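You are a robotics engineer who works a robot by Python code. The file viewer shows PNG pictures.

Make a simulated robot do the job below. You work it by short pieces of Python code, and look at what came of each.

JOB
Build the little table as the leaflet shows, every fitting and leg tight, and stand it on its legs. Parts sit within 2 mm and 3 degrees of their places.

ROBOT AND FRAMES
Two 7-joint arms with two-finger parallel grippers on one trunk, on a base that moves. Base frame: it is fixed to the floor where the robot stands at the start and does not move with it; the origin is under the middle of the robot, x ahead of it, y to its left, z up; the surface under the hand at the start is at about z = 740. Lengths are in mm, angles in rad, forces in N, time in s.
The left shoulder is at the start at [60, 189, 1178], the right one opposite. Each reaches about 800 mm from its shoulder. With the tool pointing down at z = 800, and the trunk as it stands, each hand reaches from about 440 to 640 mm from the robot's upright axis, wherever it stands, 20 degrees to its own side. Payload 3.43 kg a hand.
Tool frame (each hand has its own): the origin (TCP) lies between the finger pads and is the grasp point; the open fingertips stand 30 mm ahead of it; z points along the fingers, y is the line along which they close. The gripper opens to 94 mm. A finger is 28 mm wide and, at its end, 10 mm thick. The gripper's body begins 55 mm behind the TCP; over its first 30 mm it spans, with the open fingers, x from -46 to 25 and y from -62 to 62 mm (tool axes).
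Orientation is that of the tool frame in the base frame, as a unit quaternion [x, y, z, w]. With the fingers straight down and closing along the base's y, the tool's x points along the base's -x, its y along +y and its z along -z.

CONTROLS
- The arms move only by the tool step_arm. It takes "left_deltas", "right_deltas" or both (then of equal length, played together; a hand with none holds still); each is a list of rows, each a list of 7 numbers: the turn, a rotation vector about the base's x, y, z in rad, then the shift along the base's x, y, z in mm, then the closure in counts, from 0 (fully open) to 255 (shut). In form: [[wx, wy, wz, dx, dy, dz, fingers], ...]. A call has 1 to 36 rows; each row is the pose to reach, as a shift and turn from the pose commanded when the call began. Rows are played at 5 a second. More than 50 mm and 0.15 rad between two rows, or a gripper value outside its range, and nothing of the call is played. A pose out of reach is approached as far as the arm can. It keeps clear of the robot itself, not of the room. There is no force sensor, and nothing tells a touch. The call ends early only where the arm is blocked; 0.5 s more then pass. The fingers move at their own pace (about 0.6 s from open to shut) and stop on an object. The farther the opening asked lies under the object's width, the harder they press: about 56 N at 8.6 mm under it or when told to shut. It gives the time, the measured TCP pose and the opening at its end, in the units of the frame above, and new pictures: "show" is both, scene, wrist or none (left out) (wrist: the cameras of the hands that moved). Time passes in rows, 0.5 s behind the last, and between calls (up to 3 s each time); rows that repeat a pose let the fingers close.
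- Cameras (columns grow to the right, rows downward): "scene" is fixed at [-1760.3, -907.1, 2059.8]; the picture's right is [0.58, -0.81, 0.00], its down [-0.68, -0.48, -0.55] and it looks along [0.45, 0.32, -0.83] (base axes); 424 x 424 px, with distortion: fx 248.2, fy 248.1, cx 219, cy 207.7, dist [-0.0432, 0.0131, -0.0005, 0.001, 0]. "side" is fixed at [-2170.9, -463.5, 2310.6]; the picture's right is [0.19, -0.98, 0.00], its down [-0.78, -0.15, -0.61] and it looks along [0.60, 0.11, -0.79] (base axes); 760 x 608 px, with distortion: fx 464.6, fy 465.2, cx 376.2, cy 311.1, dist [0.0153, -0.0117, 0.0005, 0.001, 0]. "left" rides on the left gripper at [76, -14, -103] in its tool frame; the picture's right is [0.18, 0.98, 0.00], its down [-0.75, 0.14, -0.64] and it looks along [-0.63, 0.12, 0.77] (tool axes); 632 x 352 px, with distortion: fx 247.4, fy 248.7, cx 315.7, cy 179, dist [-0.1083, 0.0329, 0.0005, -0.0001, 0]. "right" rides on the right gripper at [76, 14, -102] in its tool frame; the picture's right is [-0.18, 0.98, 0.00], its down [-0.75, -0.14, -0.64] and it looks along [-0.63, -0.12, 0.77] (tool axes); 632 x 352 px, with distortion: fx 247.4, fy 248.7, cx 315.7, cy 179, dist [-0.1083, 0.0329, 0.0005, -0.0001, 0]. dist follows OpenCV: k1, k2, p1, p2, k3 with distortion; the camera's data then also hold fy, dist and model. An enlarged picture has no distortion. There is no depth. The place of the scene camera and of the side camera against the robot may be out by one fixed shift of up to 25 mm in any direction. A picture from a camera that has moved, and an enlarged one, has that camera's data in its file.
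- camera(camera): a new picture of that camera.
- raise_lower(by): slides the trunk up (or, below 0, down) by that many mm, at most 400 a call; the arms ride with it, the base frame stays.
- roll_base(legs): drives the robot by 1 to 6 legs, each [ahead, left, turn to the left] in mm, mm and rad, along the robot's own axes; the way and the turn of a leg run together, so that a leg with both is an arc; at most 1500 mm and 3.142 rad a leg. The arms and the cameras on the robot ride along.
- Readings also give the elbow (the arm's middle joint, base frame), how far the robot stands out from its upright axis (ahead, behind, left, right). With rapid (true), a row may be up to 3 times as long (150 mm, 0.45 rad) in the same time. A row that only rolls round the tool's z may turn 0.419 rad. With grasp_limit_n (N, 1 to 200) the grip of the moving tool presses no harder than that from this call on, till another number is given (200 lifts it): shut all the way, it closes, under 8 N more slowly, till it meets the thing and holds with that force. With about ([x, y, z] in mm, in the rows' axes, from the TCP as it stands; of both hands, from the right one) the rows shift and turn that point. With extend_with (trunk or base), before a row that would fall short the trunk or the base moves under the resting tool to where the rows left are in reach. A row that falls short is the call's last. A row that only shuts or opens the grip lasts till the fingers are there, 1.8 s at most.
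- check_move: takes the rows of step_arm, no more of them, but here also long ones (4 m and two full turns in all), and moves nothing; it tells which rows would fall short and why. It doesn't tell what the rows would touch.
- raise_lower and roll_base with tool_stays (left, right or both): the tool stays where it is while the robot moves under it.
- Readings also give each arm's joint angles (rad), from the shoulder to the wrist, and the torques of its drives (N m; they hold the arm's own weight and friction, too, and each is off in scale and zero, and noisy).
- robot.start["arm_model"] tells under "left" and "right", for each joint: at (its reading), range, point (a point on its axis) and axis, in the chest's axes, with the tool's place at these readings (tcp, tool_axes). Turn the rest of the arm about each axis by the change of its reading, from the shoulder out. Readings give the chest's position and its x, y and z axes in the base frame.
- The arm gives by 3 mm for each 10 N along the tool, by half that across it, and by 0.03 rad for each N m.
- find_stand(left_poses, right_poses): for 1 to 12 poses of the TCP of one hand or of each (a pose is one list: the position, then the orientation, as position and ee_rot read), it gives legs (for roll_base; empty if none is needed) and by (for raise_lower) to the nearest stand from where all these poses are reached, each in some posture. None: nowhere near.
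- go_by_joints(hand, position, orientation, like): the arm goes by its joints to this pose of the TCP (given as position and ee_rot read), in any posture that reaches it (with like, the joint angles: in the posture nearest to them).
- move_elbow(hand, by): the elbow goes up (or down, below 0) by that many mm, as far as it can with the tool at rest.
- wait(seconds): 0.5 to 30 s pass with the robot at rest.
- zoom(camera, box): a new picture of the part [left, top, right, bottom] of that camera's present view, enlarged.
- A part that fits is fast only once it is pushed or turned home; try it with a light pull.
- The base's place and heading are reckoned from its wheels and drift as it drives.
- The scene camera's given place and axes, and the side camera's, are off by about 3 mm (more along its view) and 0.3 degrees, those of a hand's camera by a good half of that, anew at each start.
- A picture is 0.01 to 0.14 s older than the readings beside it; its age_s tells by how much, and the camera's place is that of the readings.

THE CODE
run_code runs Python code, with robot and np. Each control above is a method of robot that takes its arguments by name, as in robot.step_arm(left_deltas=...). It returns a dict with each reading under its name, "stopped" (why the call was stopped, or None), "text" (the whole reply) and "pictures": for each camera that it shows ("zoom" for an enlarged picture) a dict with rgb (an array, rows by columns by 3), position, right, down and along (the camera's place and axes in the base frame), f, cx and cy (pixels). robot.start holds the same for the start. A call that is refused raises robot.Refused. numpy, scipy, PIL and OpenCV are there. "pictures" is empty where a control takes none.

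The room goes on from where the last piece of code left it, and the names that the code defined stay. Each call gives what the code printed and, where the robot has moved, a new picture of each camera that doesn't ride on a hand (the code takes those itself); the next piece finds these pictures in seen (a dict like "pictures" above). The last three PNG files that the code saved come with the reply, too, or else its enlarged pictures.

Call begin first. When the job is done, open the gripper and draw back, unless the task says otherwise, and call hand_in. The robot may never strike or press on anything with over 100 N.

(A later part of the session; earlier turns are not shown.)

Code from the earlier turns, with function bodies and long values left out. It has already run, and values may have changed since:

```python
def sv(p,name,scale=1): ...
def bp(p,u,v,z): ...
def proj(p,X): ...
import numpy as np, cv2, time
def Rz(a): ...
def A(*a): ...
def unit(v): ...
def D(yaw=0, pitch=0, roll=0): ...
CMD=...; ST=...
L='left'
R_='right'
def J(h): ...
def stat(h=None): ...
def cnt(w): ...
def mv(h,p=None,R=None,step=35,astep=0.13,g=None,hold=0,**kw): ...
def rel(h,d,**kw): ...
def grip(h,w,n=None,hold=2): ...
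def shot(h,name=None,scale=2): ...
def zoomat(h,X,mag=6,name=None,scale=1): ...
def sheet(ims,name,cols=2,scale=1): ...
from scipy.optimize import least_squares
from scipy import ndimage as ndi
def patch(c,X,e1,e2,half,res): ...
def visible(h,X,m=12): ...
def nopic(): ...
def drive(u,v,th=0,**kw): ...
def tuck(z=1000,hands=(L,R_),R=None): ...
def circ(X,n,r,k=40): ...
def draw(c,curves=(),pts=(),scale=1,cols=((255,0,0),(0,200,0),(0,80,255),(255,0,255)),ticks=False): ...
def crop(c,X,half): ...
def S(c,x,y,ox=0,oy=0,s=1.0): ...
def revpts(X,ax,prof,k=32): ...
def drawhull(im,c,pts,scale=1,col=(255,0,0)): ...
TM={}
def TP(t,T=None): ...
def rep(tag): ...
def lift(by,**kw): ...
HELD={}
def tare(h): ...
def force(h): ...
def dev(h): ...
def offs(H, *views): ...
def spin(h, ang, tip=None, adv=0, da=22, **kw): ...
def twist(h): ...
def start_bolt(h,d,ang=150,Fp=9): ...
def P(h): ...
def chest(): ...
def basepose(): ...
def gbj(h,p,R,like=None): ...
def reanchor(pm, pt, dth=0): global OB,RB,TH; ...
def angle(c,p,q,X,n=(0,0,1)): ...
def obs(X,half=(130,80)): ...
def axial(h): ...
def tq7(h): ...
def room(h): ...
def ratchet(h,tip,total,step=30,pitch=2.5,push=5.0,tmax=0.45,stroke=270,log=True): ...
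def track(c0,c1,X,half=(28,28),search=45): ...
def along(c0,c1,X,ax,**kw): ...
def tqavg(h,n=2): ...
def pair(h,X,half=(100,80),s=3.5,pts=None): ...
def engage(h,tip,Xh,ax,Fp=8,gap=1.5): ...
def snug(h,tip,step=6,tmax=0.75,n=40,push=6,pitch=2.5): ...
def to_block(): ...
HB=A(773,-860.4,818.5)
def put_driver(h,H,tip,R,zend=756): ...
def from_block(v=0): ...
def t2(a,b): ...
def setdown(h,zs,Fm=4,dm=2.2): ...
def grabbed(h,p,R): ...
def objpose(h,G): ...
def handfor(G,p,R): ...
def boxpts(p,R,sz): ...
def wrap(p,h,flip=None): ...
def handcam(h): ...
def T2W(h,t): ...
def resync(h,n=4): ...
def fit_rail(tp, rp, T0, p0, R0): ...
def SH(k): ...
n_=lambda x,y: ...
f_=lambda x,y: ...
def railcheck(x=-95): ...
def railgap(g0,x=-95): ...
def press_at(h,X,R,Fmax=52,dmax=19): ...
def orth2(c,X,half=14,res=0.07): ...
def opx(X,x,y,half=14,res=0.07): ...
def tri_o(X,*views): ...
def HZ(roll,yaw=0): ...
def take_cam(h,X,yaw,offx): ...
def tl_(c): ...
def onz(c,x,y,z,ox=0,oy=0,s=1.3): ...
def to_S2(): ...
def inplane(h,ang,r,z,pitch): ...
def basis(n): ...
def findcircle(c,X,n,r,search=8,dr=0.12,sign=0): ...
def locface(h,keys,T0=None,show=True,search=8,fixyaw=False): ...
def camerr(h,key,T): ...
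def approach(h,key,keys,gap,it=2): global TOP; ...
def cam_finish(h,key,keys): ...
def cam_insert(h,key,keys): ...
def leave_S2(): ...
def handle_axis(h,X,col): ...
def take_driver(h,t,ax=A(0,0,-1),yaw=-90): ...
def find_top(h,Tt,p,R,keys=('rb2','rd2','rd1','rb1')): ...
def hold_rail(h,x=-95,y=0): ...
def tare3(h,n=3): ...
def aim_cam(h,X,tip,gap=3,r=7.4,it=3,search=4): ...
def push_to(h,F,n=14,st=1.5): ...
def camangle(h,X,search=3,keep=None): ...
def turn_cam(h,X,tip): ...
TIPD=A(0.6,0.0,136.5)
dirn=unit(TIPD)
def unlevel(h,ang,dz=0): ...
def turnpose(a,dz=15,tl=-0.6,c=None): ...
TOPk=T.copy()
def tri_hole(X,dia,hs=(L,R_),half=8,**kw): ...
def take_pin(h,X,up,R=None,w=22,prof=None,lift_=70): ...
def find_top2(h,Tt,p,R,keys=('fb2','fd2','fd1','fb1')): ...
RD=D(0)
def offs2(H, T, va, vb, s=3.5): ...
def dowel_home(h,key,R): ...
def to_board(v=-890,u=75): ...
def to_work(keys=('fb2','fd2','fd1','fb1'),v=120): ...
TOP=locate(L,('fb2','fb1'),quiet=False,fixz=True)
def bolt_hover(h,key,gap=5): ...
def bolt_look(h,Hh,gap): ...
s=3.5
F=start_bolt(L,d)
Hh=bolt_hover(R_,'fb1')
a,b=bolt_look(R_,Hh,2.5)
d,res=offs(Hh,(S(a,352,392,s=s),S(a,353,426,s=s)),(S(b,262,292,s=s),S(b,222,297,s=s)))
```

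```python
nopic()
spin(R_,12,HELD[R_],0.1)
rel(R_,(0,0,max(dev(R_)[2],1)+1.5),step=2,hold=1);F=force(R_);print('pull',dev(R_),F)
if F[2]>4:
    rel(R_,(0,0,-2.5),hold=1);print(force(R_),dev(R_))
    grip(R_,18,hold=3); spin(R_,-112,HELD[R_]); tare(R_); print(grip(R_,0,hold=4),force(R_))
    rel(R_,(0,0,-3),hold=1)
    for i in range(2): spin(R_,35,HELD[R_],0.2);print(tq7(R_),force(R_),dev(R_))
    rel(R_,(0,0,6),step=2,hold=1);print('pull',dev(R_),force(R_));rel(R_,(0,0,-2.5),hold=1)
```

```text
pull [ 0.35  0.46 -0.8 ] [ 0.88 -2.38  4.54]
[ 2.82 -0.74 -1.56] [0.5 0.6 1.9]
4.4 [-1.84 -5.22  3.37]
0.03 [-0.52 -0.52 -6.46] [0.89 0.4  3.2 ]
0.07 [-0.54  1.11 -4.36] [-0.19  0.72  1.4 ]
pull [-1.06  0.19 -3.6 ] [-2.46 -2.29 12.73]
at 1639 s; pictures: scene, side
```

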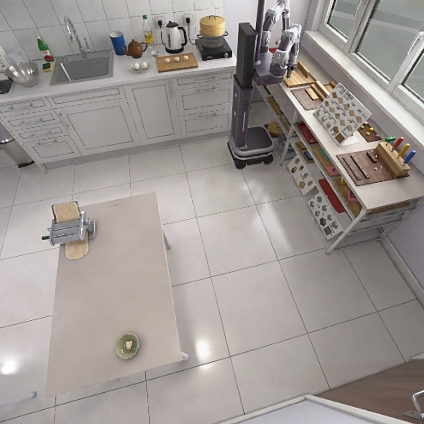

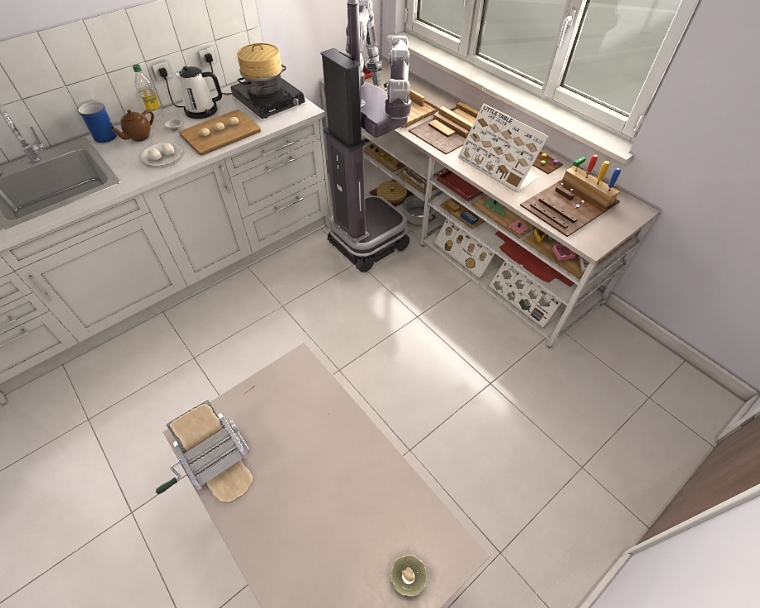

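```python
nopic()
grip(R_,24,hold=3); rel(R_,(0,0,55),step=12,hold=1); spin(R_,-70); mv(R_,A(420,100,900),RD)
mv(L,TP((-85,0,125)),RD,g=cnt(94),hold=2); c=shot(L); sv(c,'z2.png',2)
ims=[]
for y in (150,-150):
    X=TP((-95,y,0));z=zoomat(L,X,6);e1,e2=A(0,-1,0),A(-1,0,0)
    im,ok,s_=patch(z,X,e1,e2,10,0.04);ims.append(im)
    for r in (4,5,6): 
        Y,d,q=findcircle(z,X,(0,0,1),r,4,dr=0.1);print(y,r,(Y-X).round(2),round(d,2),round(q,2))
sheet(ims,'z1.png',2)
```

```text
150 4 [-0.42  0.5   0.  ] 7.28 0.75
150 5 [-0.43  1.18  0.  ] 8.56 0.7
150 6 [-1.43  0.3   0.  ] 6.53 0.77
-150 4 [-1.42  3.01  0.  ] 7.04 0.78
-150 5 [-1.19  2.39  0.  ] 8.06 0.7
-150 6 [-0.73  2.42  0.  ] 8.8 0.45
at 1648 s; pictures: scene, side, z2.png, z1.png
```

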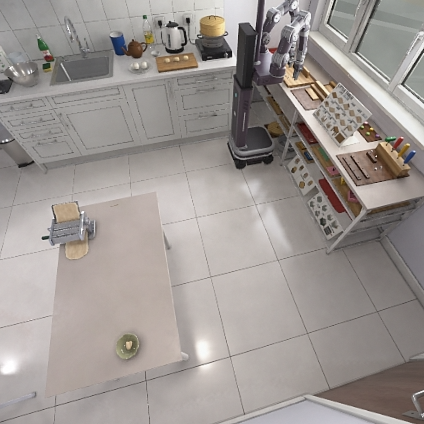

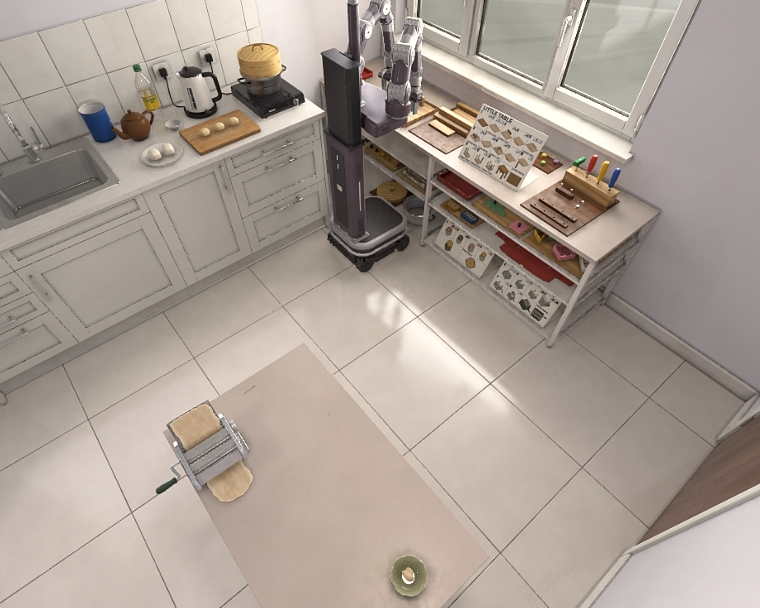

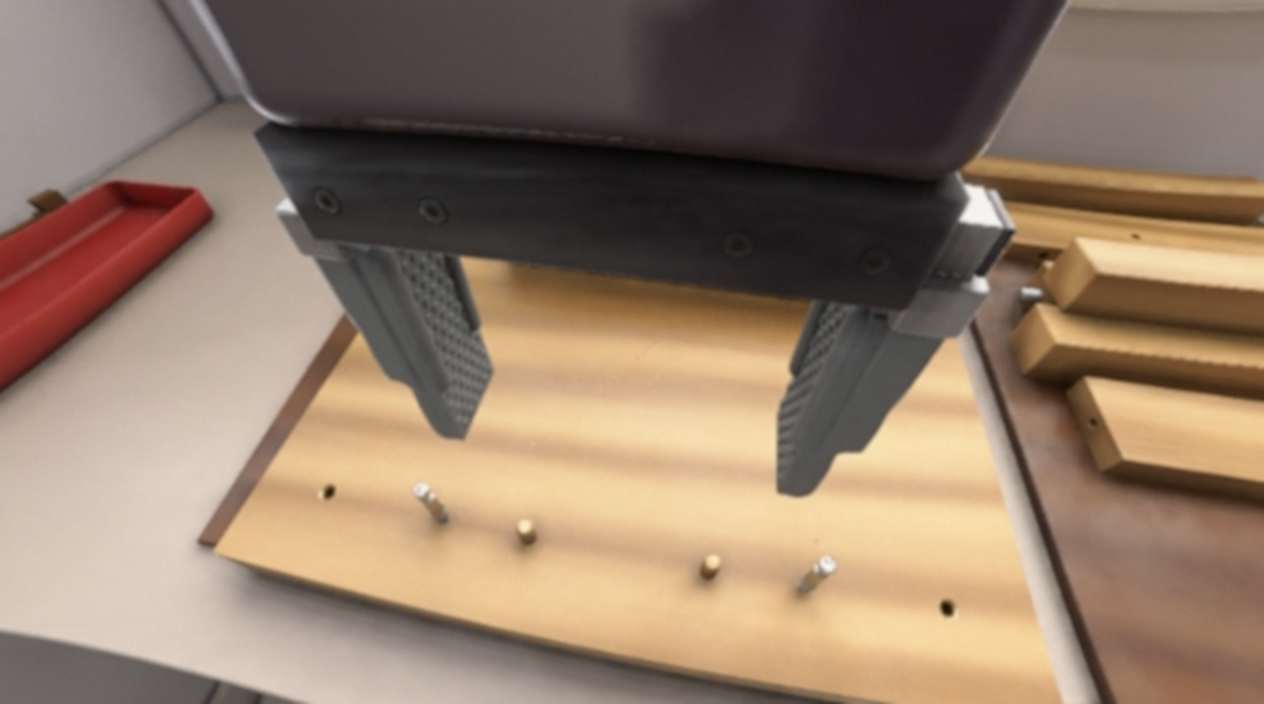

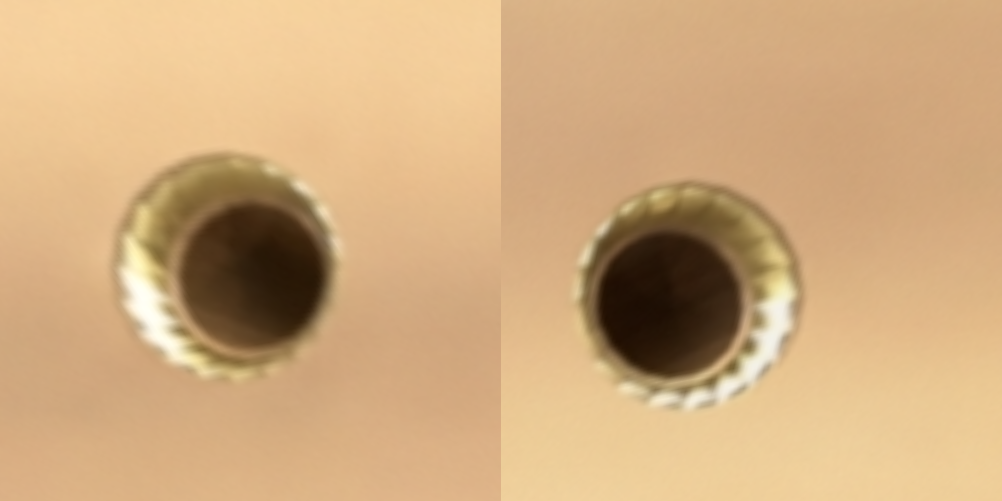

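```python
nopic()
def findinsert(c,X,half=16,keep=None):
    res=0.1;e1,e2=A(0,-1,0),A(-1,0,0);im,ok,s=patch(c,X,e1,e2,half,res)
    if ok.mean()<0.3: return None
    g=cv2.GaussianBlur(im.astype(np.float32),(0,0),1.2)+4;br=g[...,1];rg=g[...,0]/g[...,1]
    m=((br<0.62*np.median(br[ok]))|(rg<np.median(rg[ok])-0.075))&ok
    m=ndi.binary_fill_holes(ndi.binary_closing(m,iterations=5));m=ndi.binary_opening(m,iterations=6)
    lab,k=ndi.label(m);best=None
    for i in range(1,k+1):
        b=lab==i;d=2*np.sqrt(b.sum()/np.pi)*res
        if not 7.6<d<10.6: continue
        pts=np.argwhere(b)[:,::-1].astype(np.float32);hl=cv2.convexHull(pts);mo=cv2.moments(hl);x,y=mo['m10']/mo['m00'],mo['m01']/mo['m00']
        (_,_),rr=cv2.minEnclosingCircle(hl)
        if rr*res>5.6: continue
        x=x*res-half;y=y*res-half
        if best is None or np.hypot(x,y)<best[0]: best=(np.hypot(x,y),A(X)+x*e1+y*e2,d)
    if keep is not None: o=im.copy();o[m^ndi.binary_erosion(m)]=(255,0,0);keep.append(o)
    return None if best is None else (best[1],best[2])
LM={'fl1':A(-95,-150,0),'fl2':A(-95,150,0),'rl1':A(95,-150,0),'rl2':A(95,150,0)}
def locins(h,keys=('fl1','fl2'),T0=None,half=16,fixz=True,keep=None):
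    T0=A(TOP if T0 is None else T0);ob=[]
    for k in keys:
        X=TP(LM[k],T0)
        if not visible(h,X): continue
        z=zoomat(h,X,5 if half<20 else 3.5);f=findinsert(z,X,half,keep)
        if f is not None: ob.append((k,z,proj(z,f[0])))
    if len(ob)<2: print('locins: only',[o[0] for o in ob]); return None
    def f(T): return np.r_[np.concatenate([proj(z,TP(LM[k],T))-px for k,z,px in ob]),(T[2]-T0[2])*(100 if fixz else 0.01)]
    s=least_squares(f,T0);print('locins',[o[0] for o in ob],s.x,'res',np.abs(s.fun).max().round(2));return s.x
ims=[];T=locins(L,keep=ims,fixz=False);locins(L);sheet(ims,'z1.png',2);print(TOP)
lift(1258-ST['chest position'][2]); tuck(1080); drive(0,60,0); to_block()
mv(L,A(600,-860,1080),D(-90),g=cnt(48)); mv(L,A(HB[0],HB[1]+20,1030),D(-90),hold=2)
c=shot(L); sv(dict(rgb=draw(c,[circ(HB+A(0,0,127.5),(0,0,1),10)],scale=2)),'z2.png')
```

```text
locins ['fl1', 'fl2'] [551.   362.08 769.48  -0.28] res 0.01
locins ['fl1', 'fl2'] [550.9  362.15 770.87  -0.29] res 3.78
[552.16 360.71 770.87   0.01]
at 1674 s; pictures: scene, side, z1.png, z2.png
```

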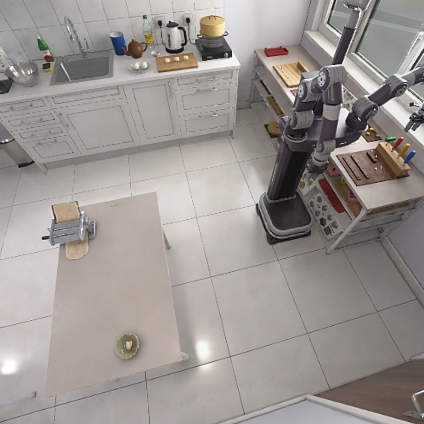

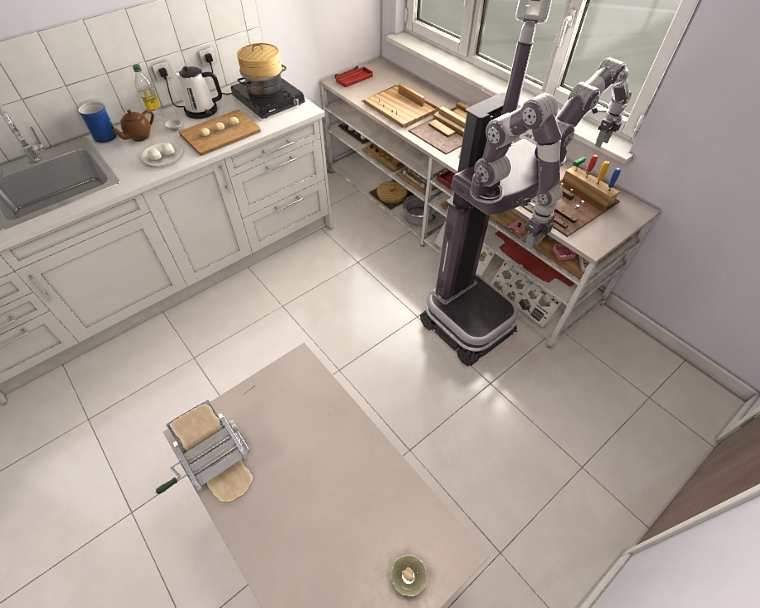

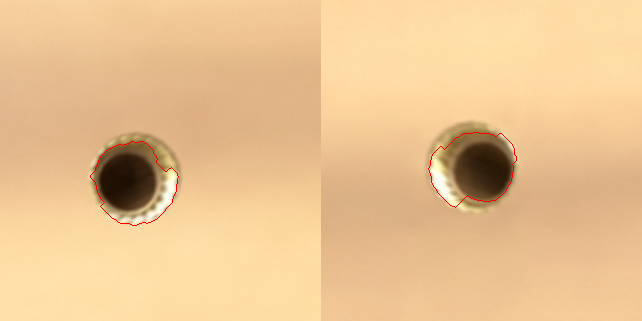

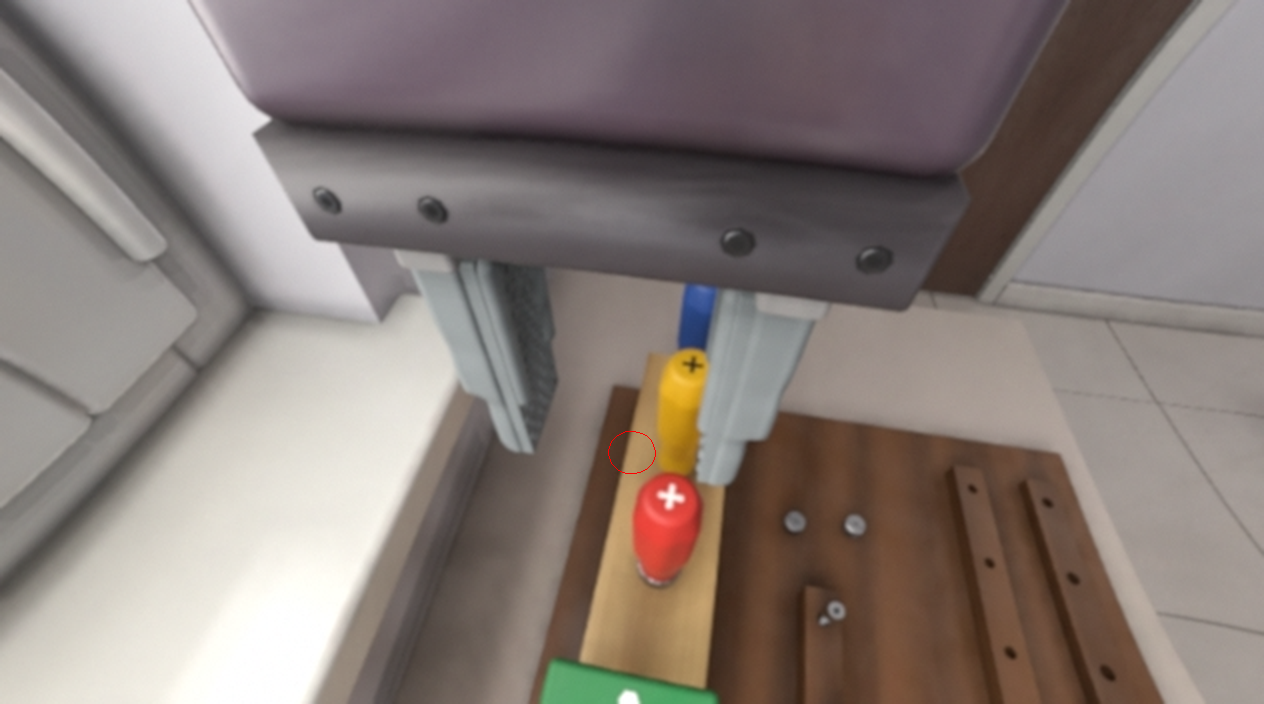

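```python
nopic()
Xh=bp(c,671/2,496/2,946);print(Xh); reanchor(Xh,HB)
resync(L)
t,axd=handle_axis(L,A(HB[0],HB[1],946),'red')
```

```text
[ 753.86 -843.72  946.  ]
reanchor [ 19.14 -16.68] 0 base [ 119.56 -820.83   -1.57]
resync left [ 0.02 -0.02 -0.3 ] [-0.24  0.23 -0.06]
top [ 773.05 -859.12  945.98] [0.25, 0.25] lean [-0.14  1.88]
at 1683 s; pictures: scene, side, z1.png
```

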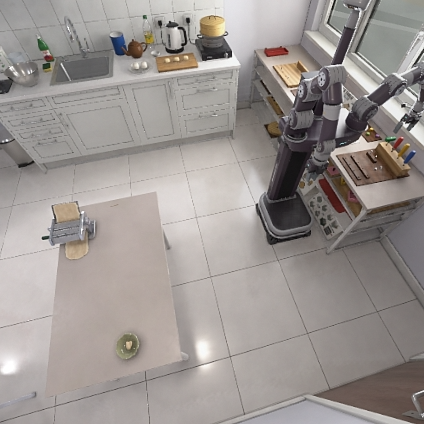

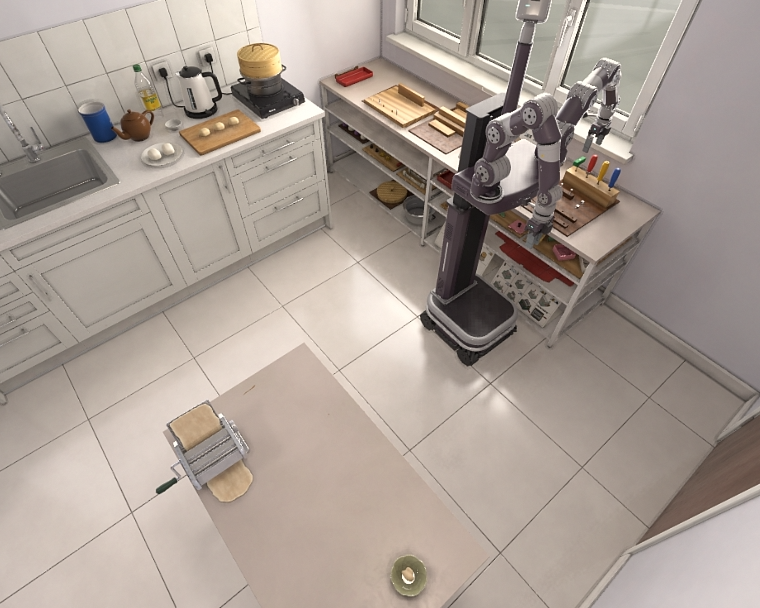

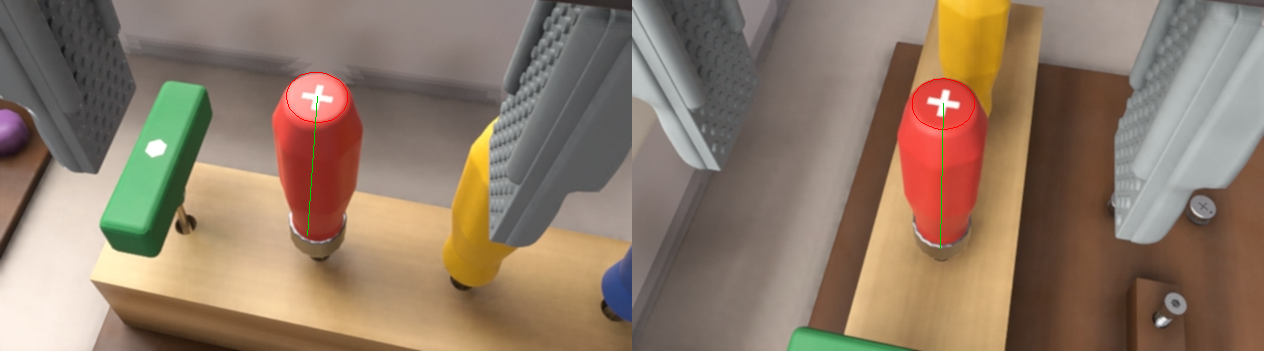

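```python
nopic()
take_driver(L,t)
def from_block(v=0):
    mv(L,A(600,-860,1080),D(-90));tuck(1080);drive(0,-800,-np.pi/2);drive(0,-800,0);drive(90,v,0)
from_block(70)
mv(L,A(500,360,1010),D(0),hold=2); c=shot(L); sv(dict(rgb=draw(c,[boxpts(TP((0,0,-12.5),TOPk),Rz(0),(270,375,25))],scale=2)),'z1.png')
z=zoomat(L,T2W(L,TIPD),6);tt=crop(tl_(z),TIPD,(158,88))
sv(dict(rgb=draw(tt,[circ(TIPD-dirn*5,dirn,3.0),circ(TIPD,dirn,0.8)],[TIPD],scale=3,cols=((255,0,0),(0,255,0)))),'z2.png')
```

```text
depth 57 (4.3910776128123725, 1.121333448764403)
26.4
at 1715 s; pictures: scene, side, z1.png, z2.png
```

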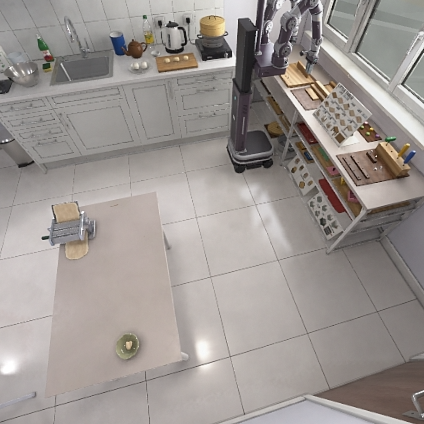

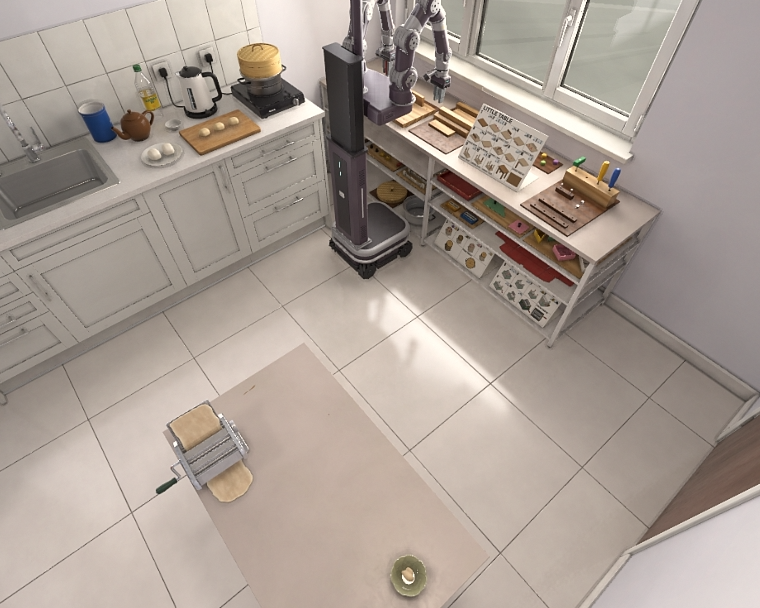

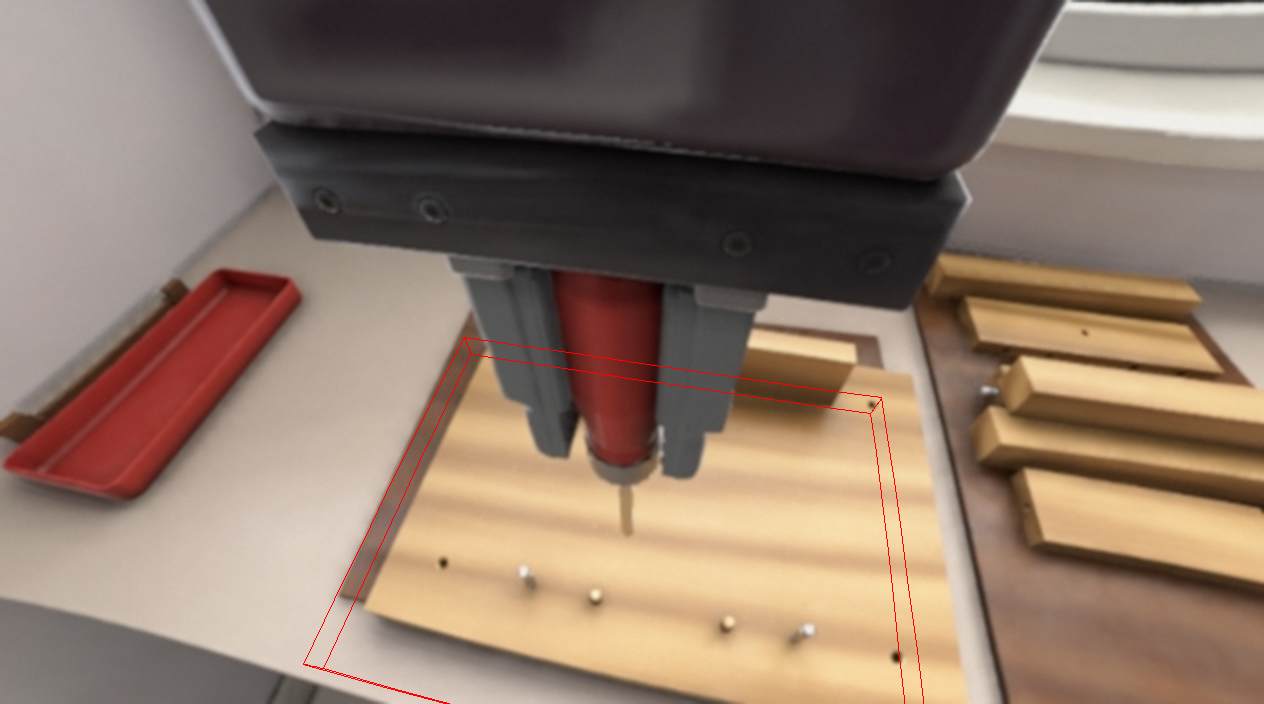

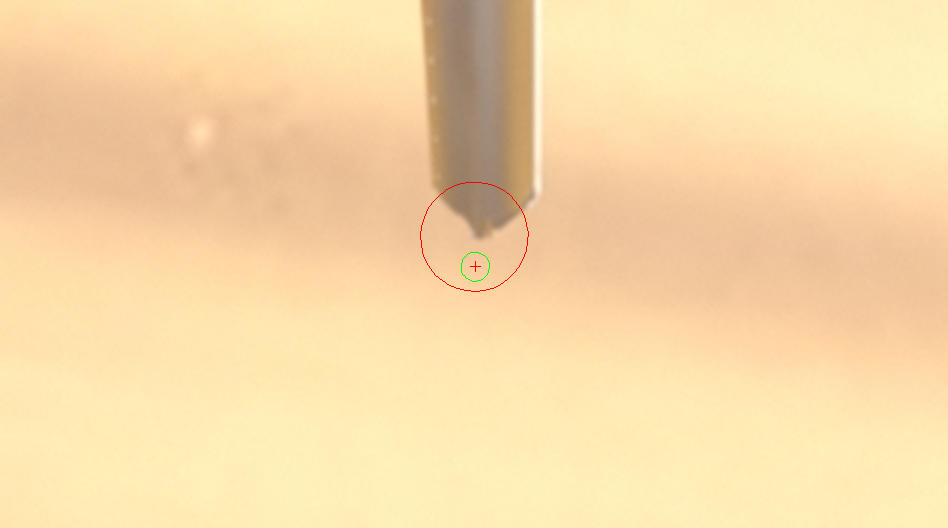

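```python
nopic()
TIPD=onz(tt,484,222,136.5,s=3);dirn=unit(TIPD);print(TIPD)
g=bp(c,443/2,563/2,771)-TP(LM['fl2'],TOPk);print(g)
T=locins(L,T0=TOPk+A(g[0],g[1],0,0)); reanchor(T,TOPk,T[3]-TOPk[3]); TOP=TOPk.copy()
tuck(1080); drive(90,120,0); resync(L); resync(R_)
mv(L,A(480,360,1000),D(0),hold=2); TOP=locins(L)
def drv_hover(key,hh=35.5,gap=5,yaw=140):
    Xh=TP(TM[key][0])+A(0,0,hh)
    mv(R_,A(Xh[0]+30,Xh[1]-200,890),D(0,0,15),g=cnt(20),hold=1)
    Rg=D(0);mv(L,Xh+A(0,0,25)-Rg@TIPD,Rg,hold=1);mv(L,Xh+A(0,0,gap)-Rg@TIPD,Rg,step=8,hold=2);return Xh
Xh=drv_hover('fb2',gap=7)
a,b=pair(L,Xh+A(0,0,3),half=(100,100),s=3.5)
```

```text
[ -1.94  -0.02 136.5 ]
[ 36.55 -25.52   0.12]
locins ['fl1', 'fl2'] [584.04 335.19 770.88  -1.09] res 0.28
reanchor [-34.24  25.73] -1.06 base [67.83 58.12 -0.  ]
resync left [0.84 1.15 1.4 ] [0. 0. 0.]
resync right [-0.62 -0.62  0.9 ] [0. 0. 0.]
locins ['fl1', 'fl2'] [551.55 361.59 770.87  -0.15] res 0.65
at 1732 s; pictures: scene, side, z1.png
```

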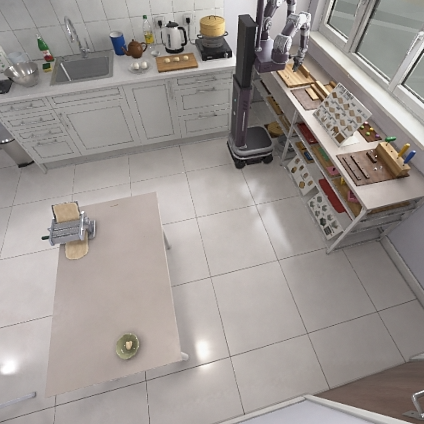

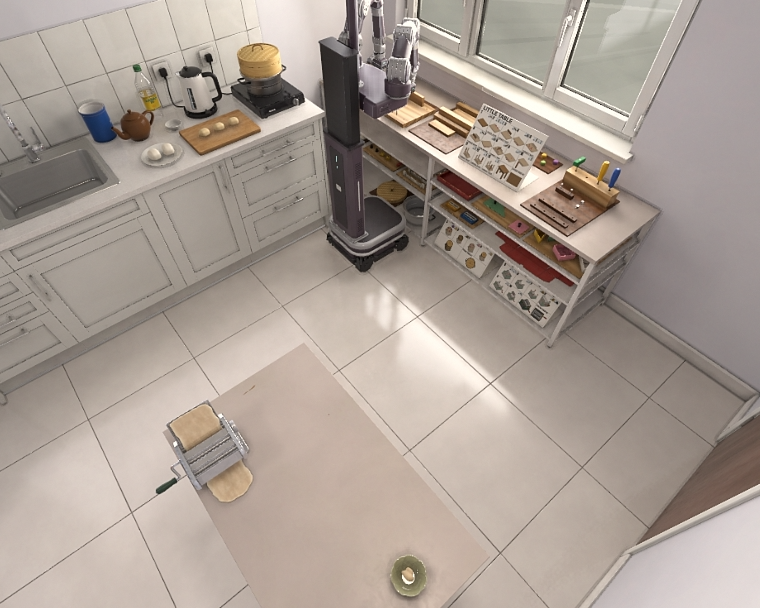

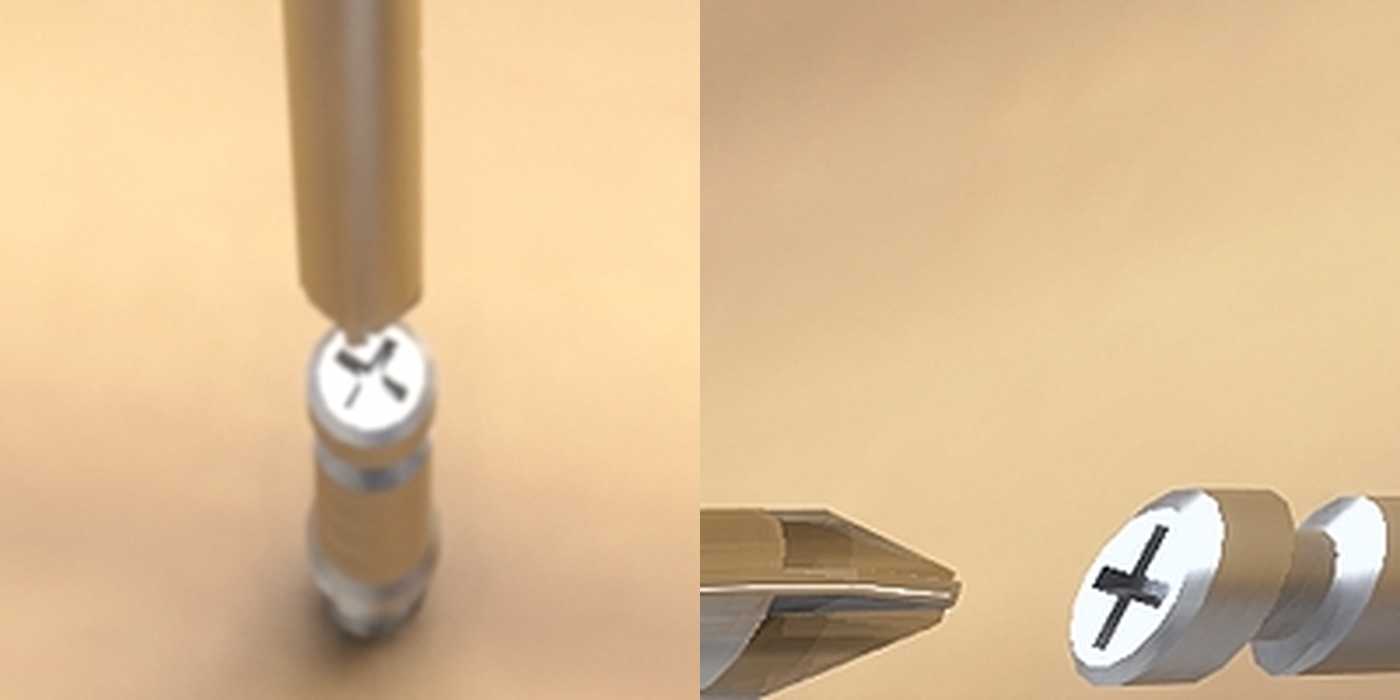

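```python
nopic()
d,res=offs(Xh,(S(a,360,327,s=s),S(a,371,372,s=s)),(S(b,255,593,s=s),S(b,431,587,s=s)));print(d,res)
Xe=CMD[L][0]+CMD[L][1]@TIPD-d
engage(L,TIPD,Xe,A(0,0,-1),Fp=12)
c0=zoomat(R_,Xh,6)
n=ratchet(L,TIPD,1020,push=5.0,tmax=0.5)
c1=zoomat(R_,Xh,6);sheet([c0,c1],'z1.png',1,1.5)
```

```text
[-0.15  0.48  7.05] [0.1, 0.1]
engaged at 6.0 (15.306259153530556, 3.17814760409317)
30:0.09/-0.0/7N 60:0.19/0.2/14N 90:0.19/0.4/12N 120:0.23/0.2/13N 150:0.10/0.2/12N 180:0.22/-0.0/13N 210:0.23/0.4/14N 240:0.20/0.3/20N 270:0.18/0.2/18N 300:0.27/0.5/16N 330:0.20/0.4/15N 360:0.21/0.2/16N 390:0.19/0.4/15N 420:0.32/0.5/16N 450:0.17/0.4/20N 480:0.31/0.4/17N 510:0.32/0.5/18N 540:0.23/0.6/17N 570:0.28/0.2/16N 600:0.38/0.3/18N 630:0.50/0.2/15N 660:0.33/0.5/20N 690:0.35/0.2/20N 720:0.25/0.3/18N 750:0.25/0.6/19N 780:0.29/0.7/15N 810:0.26/0.2/18N 840:0.55/0.5/15N
at 1793 s; pictures: scene, side, z1.png
```

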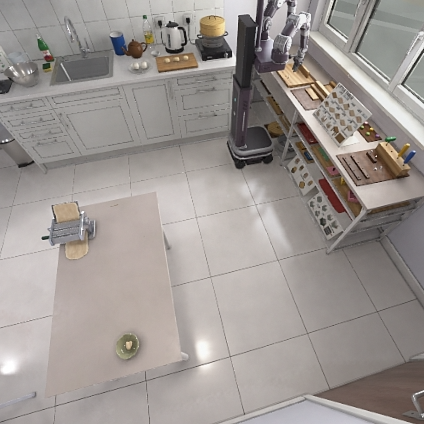

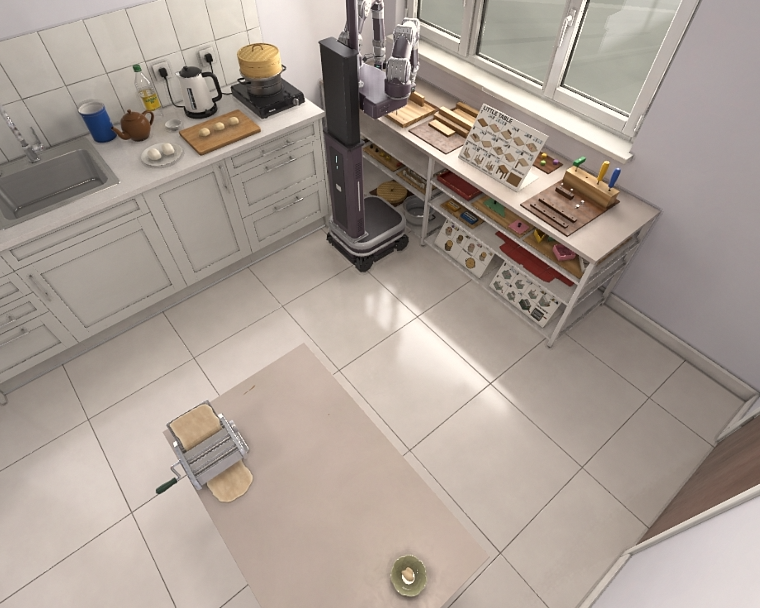

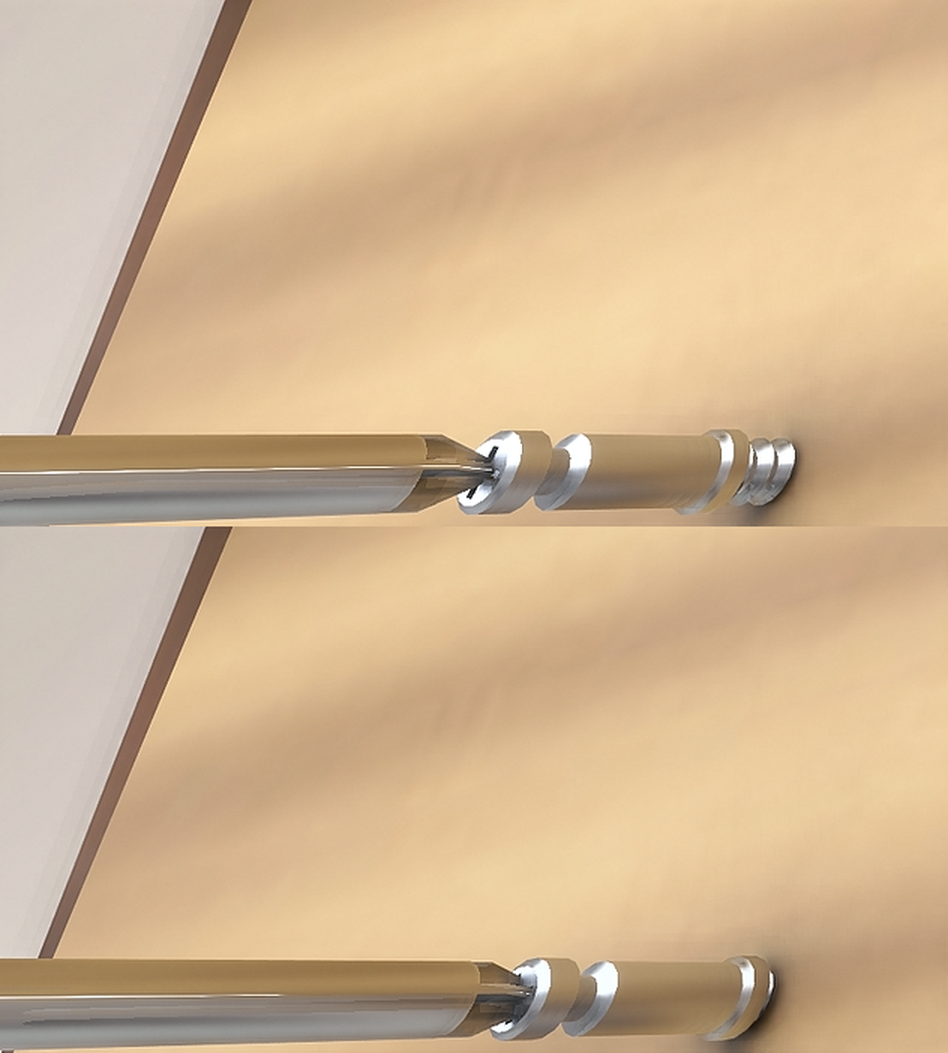

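```python
nopic()
def seat(h,tip,step=10,tmax=0.8,n=60,push=6.3,pitch=2.0,tsw=0.5):
    out=[];tot=0;st=step
    for i in range(n):
        if room(h)[0]<st+4: spin(h,-min(220,room(h)[1]-5),tip,dev=20)
        spin(h,st,tip,pitch*st/360+np.clip(0.2*(push-axial(h)[1]),-0.3,0.4),dev=20);tot+=st;t=tq7(h)
        if t>tsw-0.08: t=tqavg(h,3)
        out.append('%d:%.2f/%.1f/%.0f'%(tot,t,twist(h),axial(h)[0]))
        st=2.5 if t>tsw else step
        if t>tmax: break
    print(' '.join(out));return t
t=seat(L,TIPD,step=7,n=75,tmax=0.85)
c2=zoomat(R_,Xh,6);sheet([c1,c2],'z1.png',1,1.5)
```

```text
7:0.34/0.2/14 14:0.40/0.5/18 21:0.30/0.2/20 28:0.10/0.4/18 35:0.40/0.6/18 42:0.11/0.2/23 49:0.29/0.4/19 56:0.19/0.7/19 63:0.41/0.4/19 70:0.35/0.2/18 77:0.47/0.3/18 84:0.27/0.3/19 91:0.03/-0.2/22 98:0.14/0.6/19 105:0.41/0.3/20 112:0.20/0.4/18 119:0.08/0.4/19 126:0.41/0.5/19 133:0.07/0.5/20 140:0.34/0.6/21 147:0.44/0.4/19 154:0.51/0.3/19 156:0.43/0.5/20 163:0.51/0.4/19 166:0.34/0.8/19 173:0.22/0.5/21 180:0.50/0.5/20 187:0.13/0.4/20 194:0.16/0.6/21 201:0.41/0.4/19 208:0.44/0.3/20 215:0.22/0.3/19 222:0.42/0.5/19 229:0.41/0.4/20 236:0.42/0.3/19 243:0.57/0.4/18 245:0.26/0.2/19 252:0.42/0.4/20 259:0.36/0.5/20 266:0.39/0.7/20 273:0.41/0.6/18 280:0.21/0.4/18 287:0.38/0.6/17 294:0.23/0.5/17 301:0.45/0.5/19 308:0.04/-0.3/21 315:0.42/0.8/21 322:0.17/0.6/20 329:0.76/1.0/19 332:0.30/0.8/16 339:1.00/0.7/21
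at 1854 s; pictures: scene, side, z1.png
```

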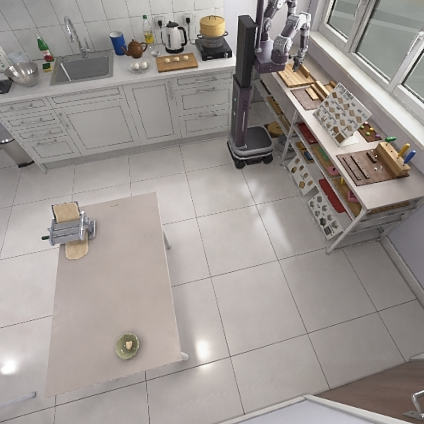

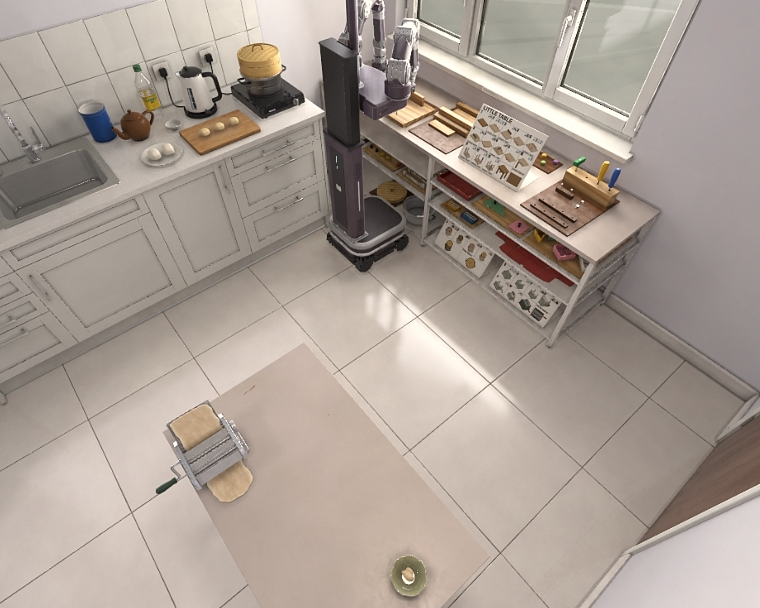

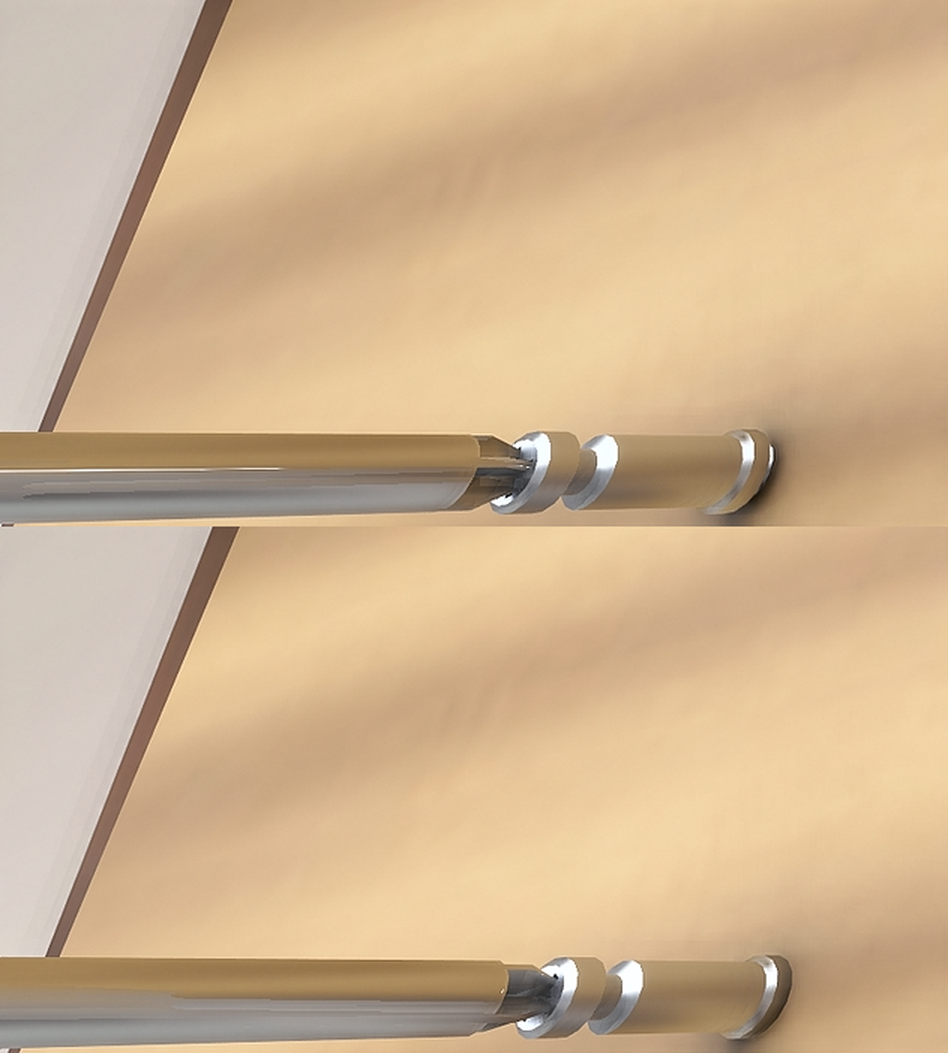

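```python
nopic()
for i in range(3):
    spin(L,1.5,TIPD,0.2,dev=20);t=tqavg(L,3);print(round(t,2),round(twist(L),1),np.round(axial(L),1))
    if t>1.0: break
c3=zoomat(R_,Xh,6);print(along(c2,c3,Xh+A(0,0,-14),A(0,0,-1)))
```

```text
0.68 1.0 [22.   7.5]
1.04 1.0 [22.   7.5]
(-0.7048342296836979, -0.39224235635977983, 0.9874891042709351)
at 1857 s; pictures: scene, side
```

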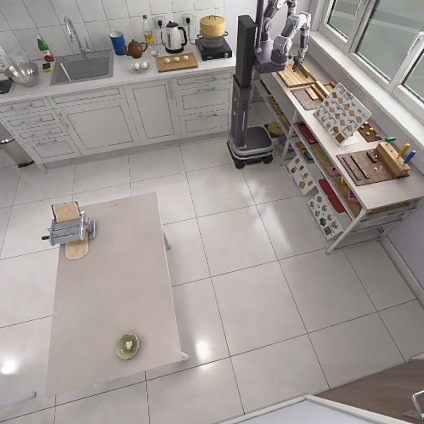

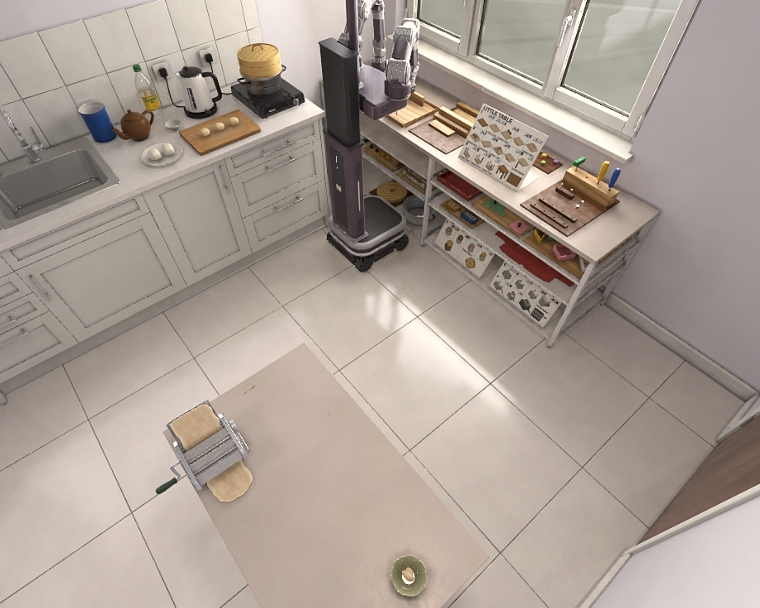

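```python
nopic()
for i in range(3):
    spin(L,1.5,TIPD,0.2,dev=20);t=tqavg(L,3);print(round(t,2),round(twist(L),1),np.round(axial(L),1))
    if t>1.0 and twist(L)>1.4: break
c4=zoomat(R_,Xh,6);sheet([crop(c3,Xh+A(0,0,-20),(150,60)),crop(c4,Xh+A(0,0,-20),(150,60))],'z1.png',1,4)
```

```text
1.31 1.0 [21.5  7.7]
0.15 1.0 [20.6  8. ]
STOPPED/DEVIATED: stopped in row 1 (left hand): the arm was blocked; the commanded pose is now the measured one
left p [456.16 445.66 931.8 ] err [0.62 0.66 8.59] rerr [ 0.16 -0.33  0.65] w 26.6 q [ 0.41  0.66  0.52  1.81 -0.01  0.14  0.39]
Traceback (most recent call last):
  File "code172", line 3, in <module>
    spin(L,1.5,TIPD,0.2,dev=20);t=tqavg(L,3);print(round(t,2),round(twist(L),1),np.round(axial(L),1))
                                  ~~~~~^^^^^
Stop: stopped
at 1861 s; pictures: scene, side
```

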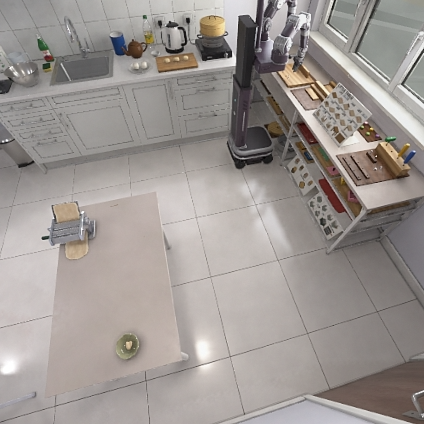

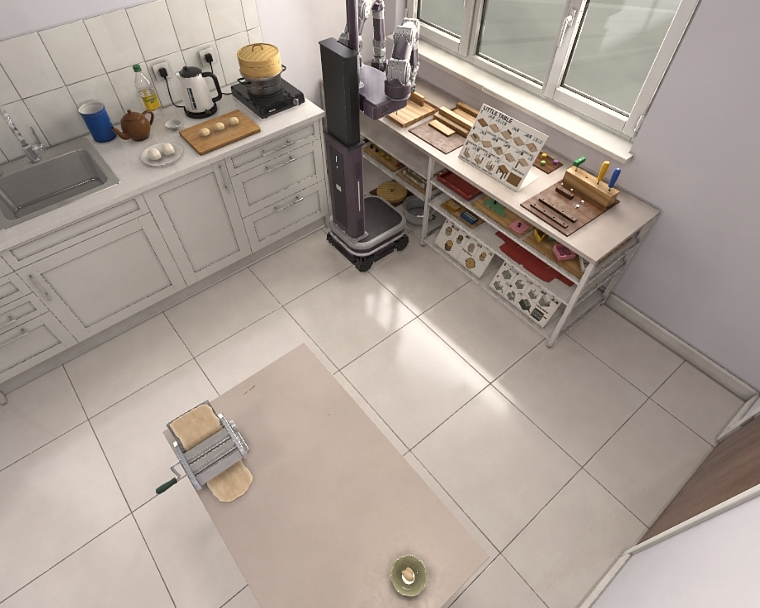

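```python
nopic()
c4=zoomat(R_,Xh,6)
rel(L,(0,0,25),step=6,hold=2); resync(L)
r_=room(L); spin(L,-(163-r_[0])+0 if False else np.degrees(J(L)[6])*1.0-0,None) if False else None
mv(L,None,D(0),hold=1)
mv(R_,A(Xh[0]+5,Xh[1]-190,850),D(0,0,15),hold=2)
Xb=TP(TM['fb2'][0]); z=zoomat(R_,Xb+A(0,0,14),6)
BPs=[(0,3.8),(2,3.8),(2.01,3.25),(27.4,3.25)]
im=drawhull(draw(crop(z,Xb+A(0,0,14),(170,70)),[],scale=3.5),crop(z,Xb+A(0,0,14),(170,70)),revpts(Xb,(0,0,1),BPs),3.5,(0,0,255))
sheet([crop(c4,Xh+A(0,0,-20),(170,70))],'z2.png',1,3.5);sv(dict(rgb=im),'z1.png');stat()
```

```text
resync left [ 0.29  0.45 -1.4 ] [ 0.18 -0.06 -0.23]
left p [457.51 445.99 955.  ] err [ 1.06 -0.13 -0.4 ] rerr [ 0.19 -0.17  0.39] w 26.6 q [ 0.41  0.59  0.51  1.85 -0.01  0.19 -0.39]
right p [462.4  256.54 848.9 ] err [ 0.63 -0.29 -1.1 ] rerr [-0.19  0.13 -0.08] w 20.5 q [-0.72  0.96  0.69  1.14  0.84  0.26 -0.09]
base [ 89.63 125.32   0.01] chest z 1247.1 t 1868.2
at 1868 s; pictures: scene, side, z2.png, z1.png
```

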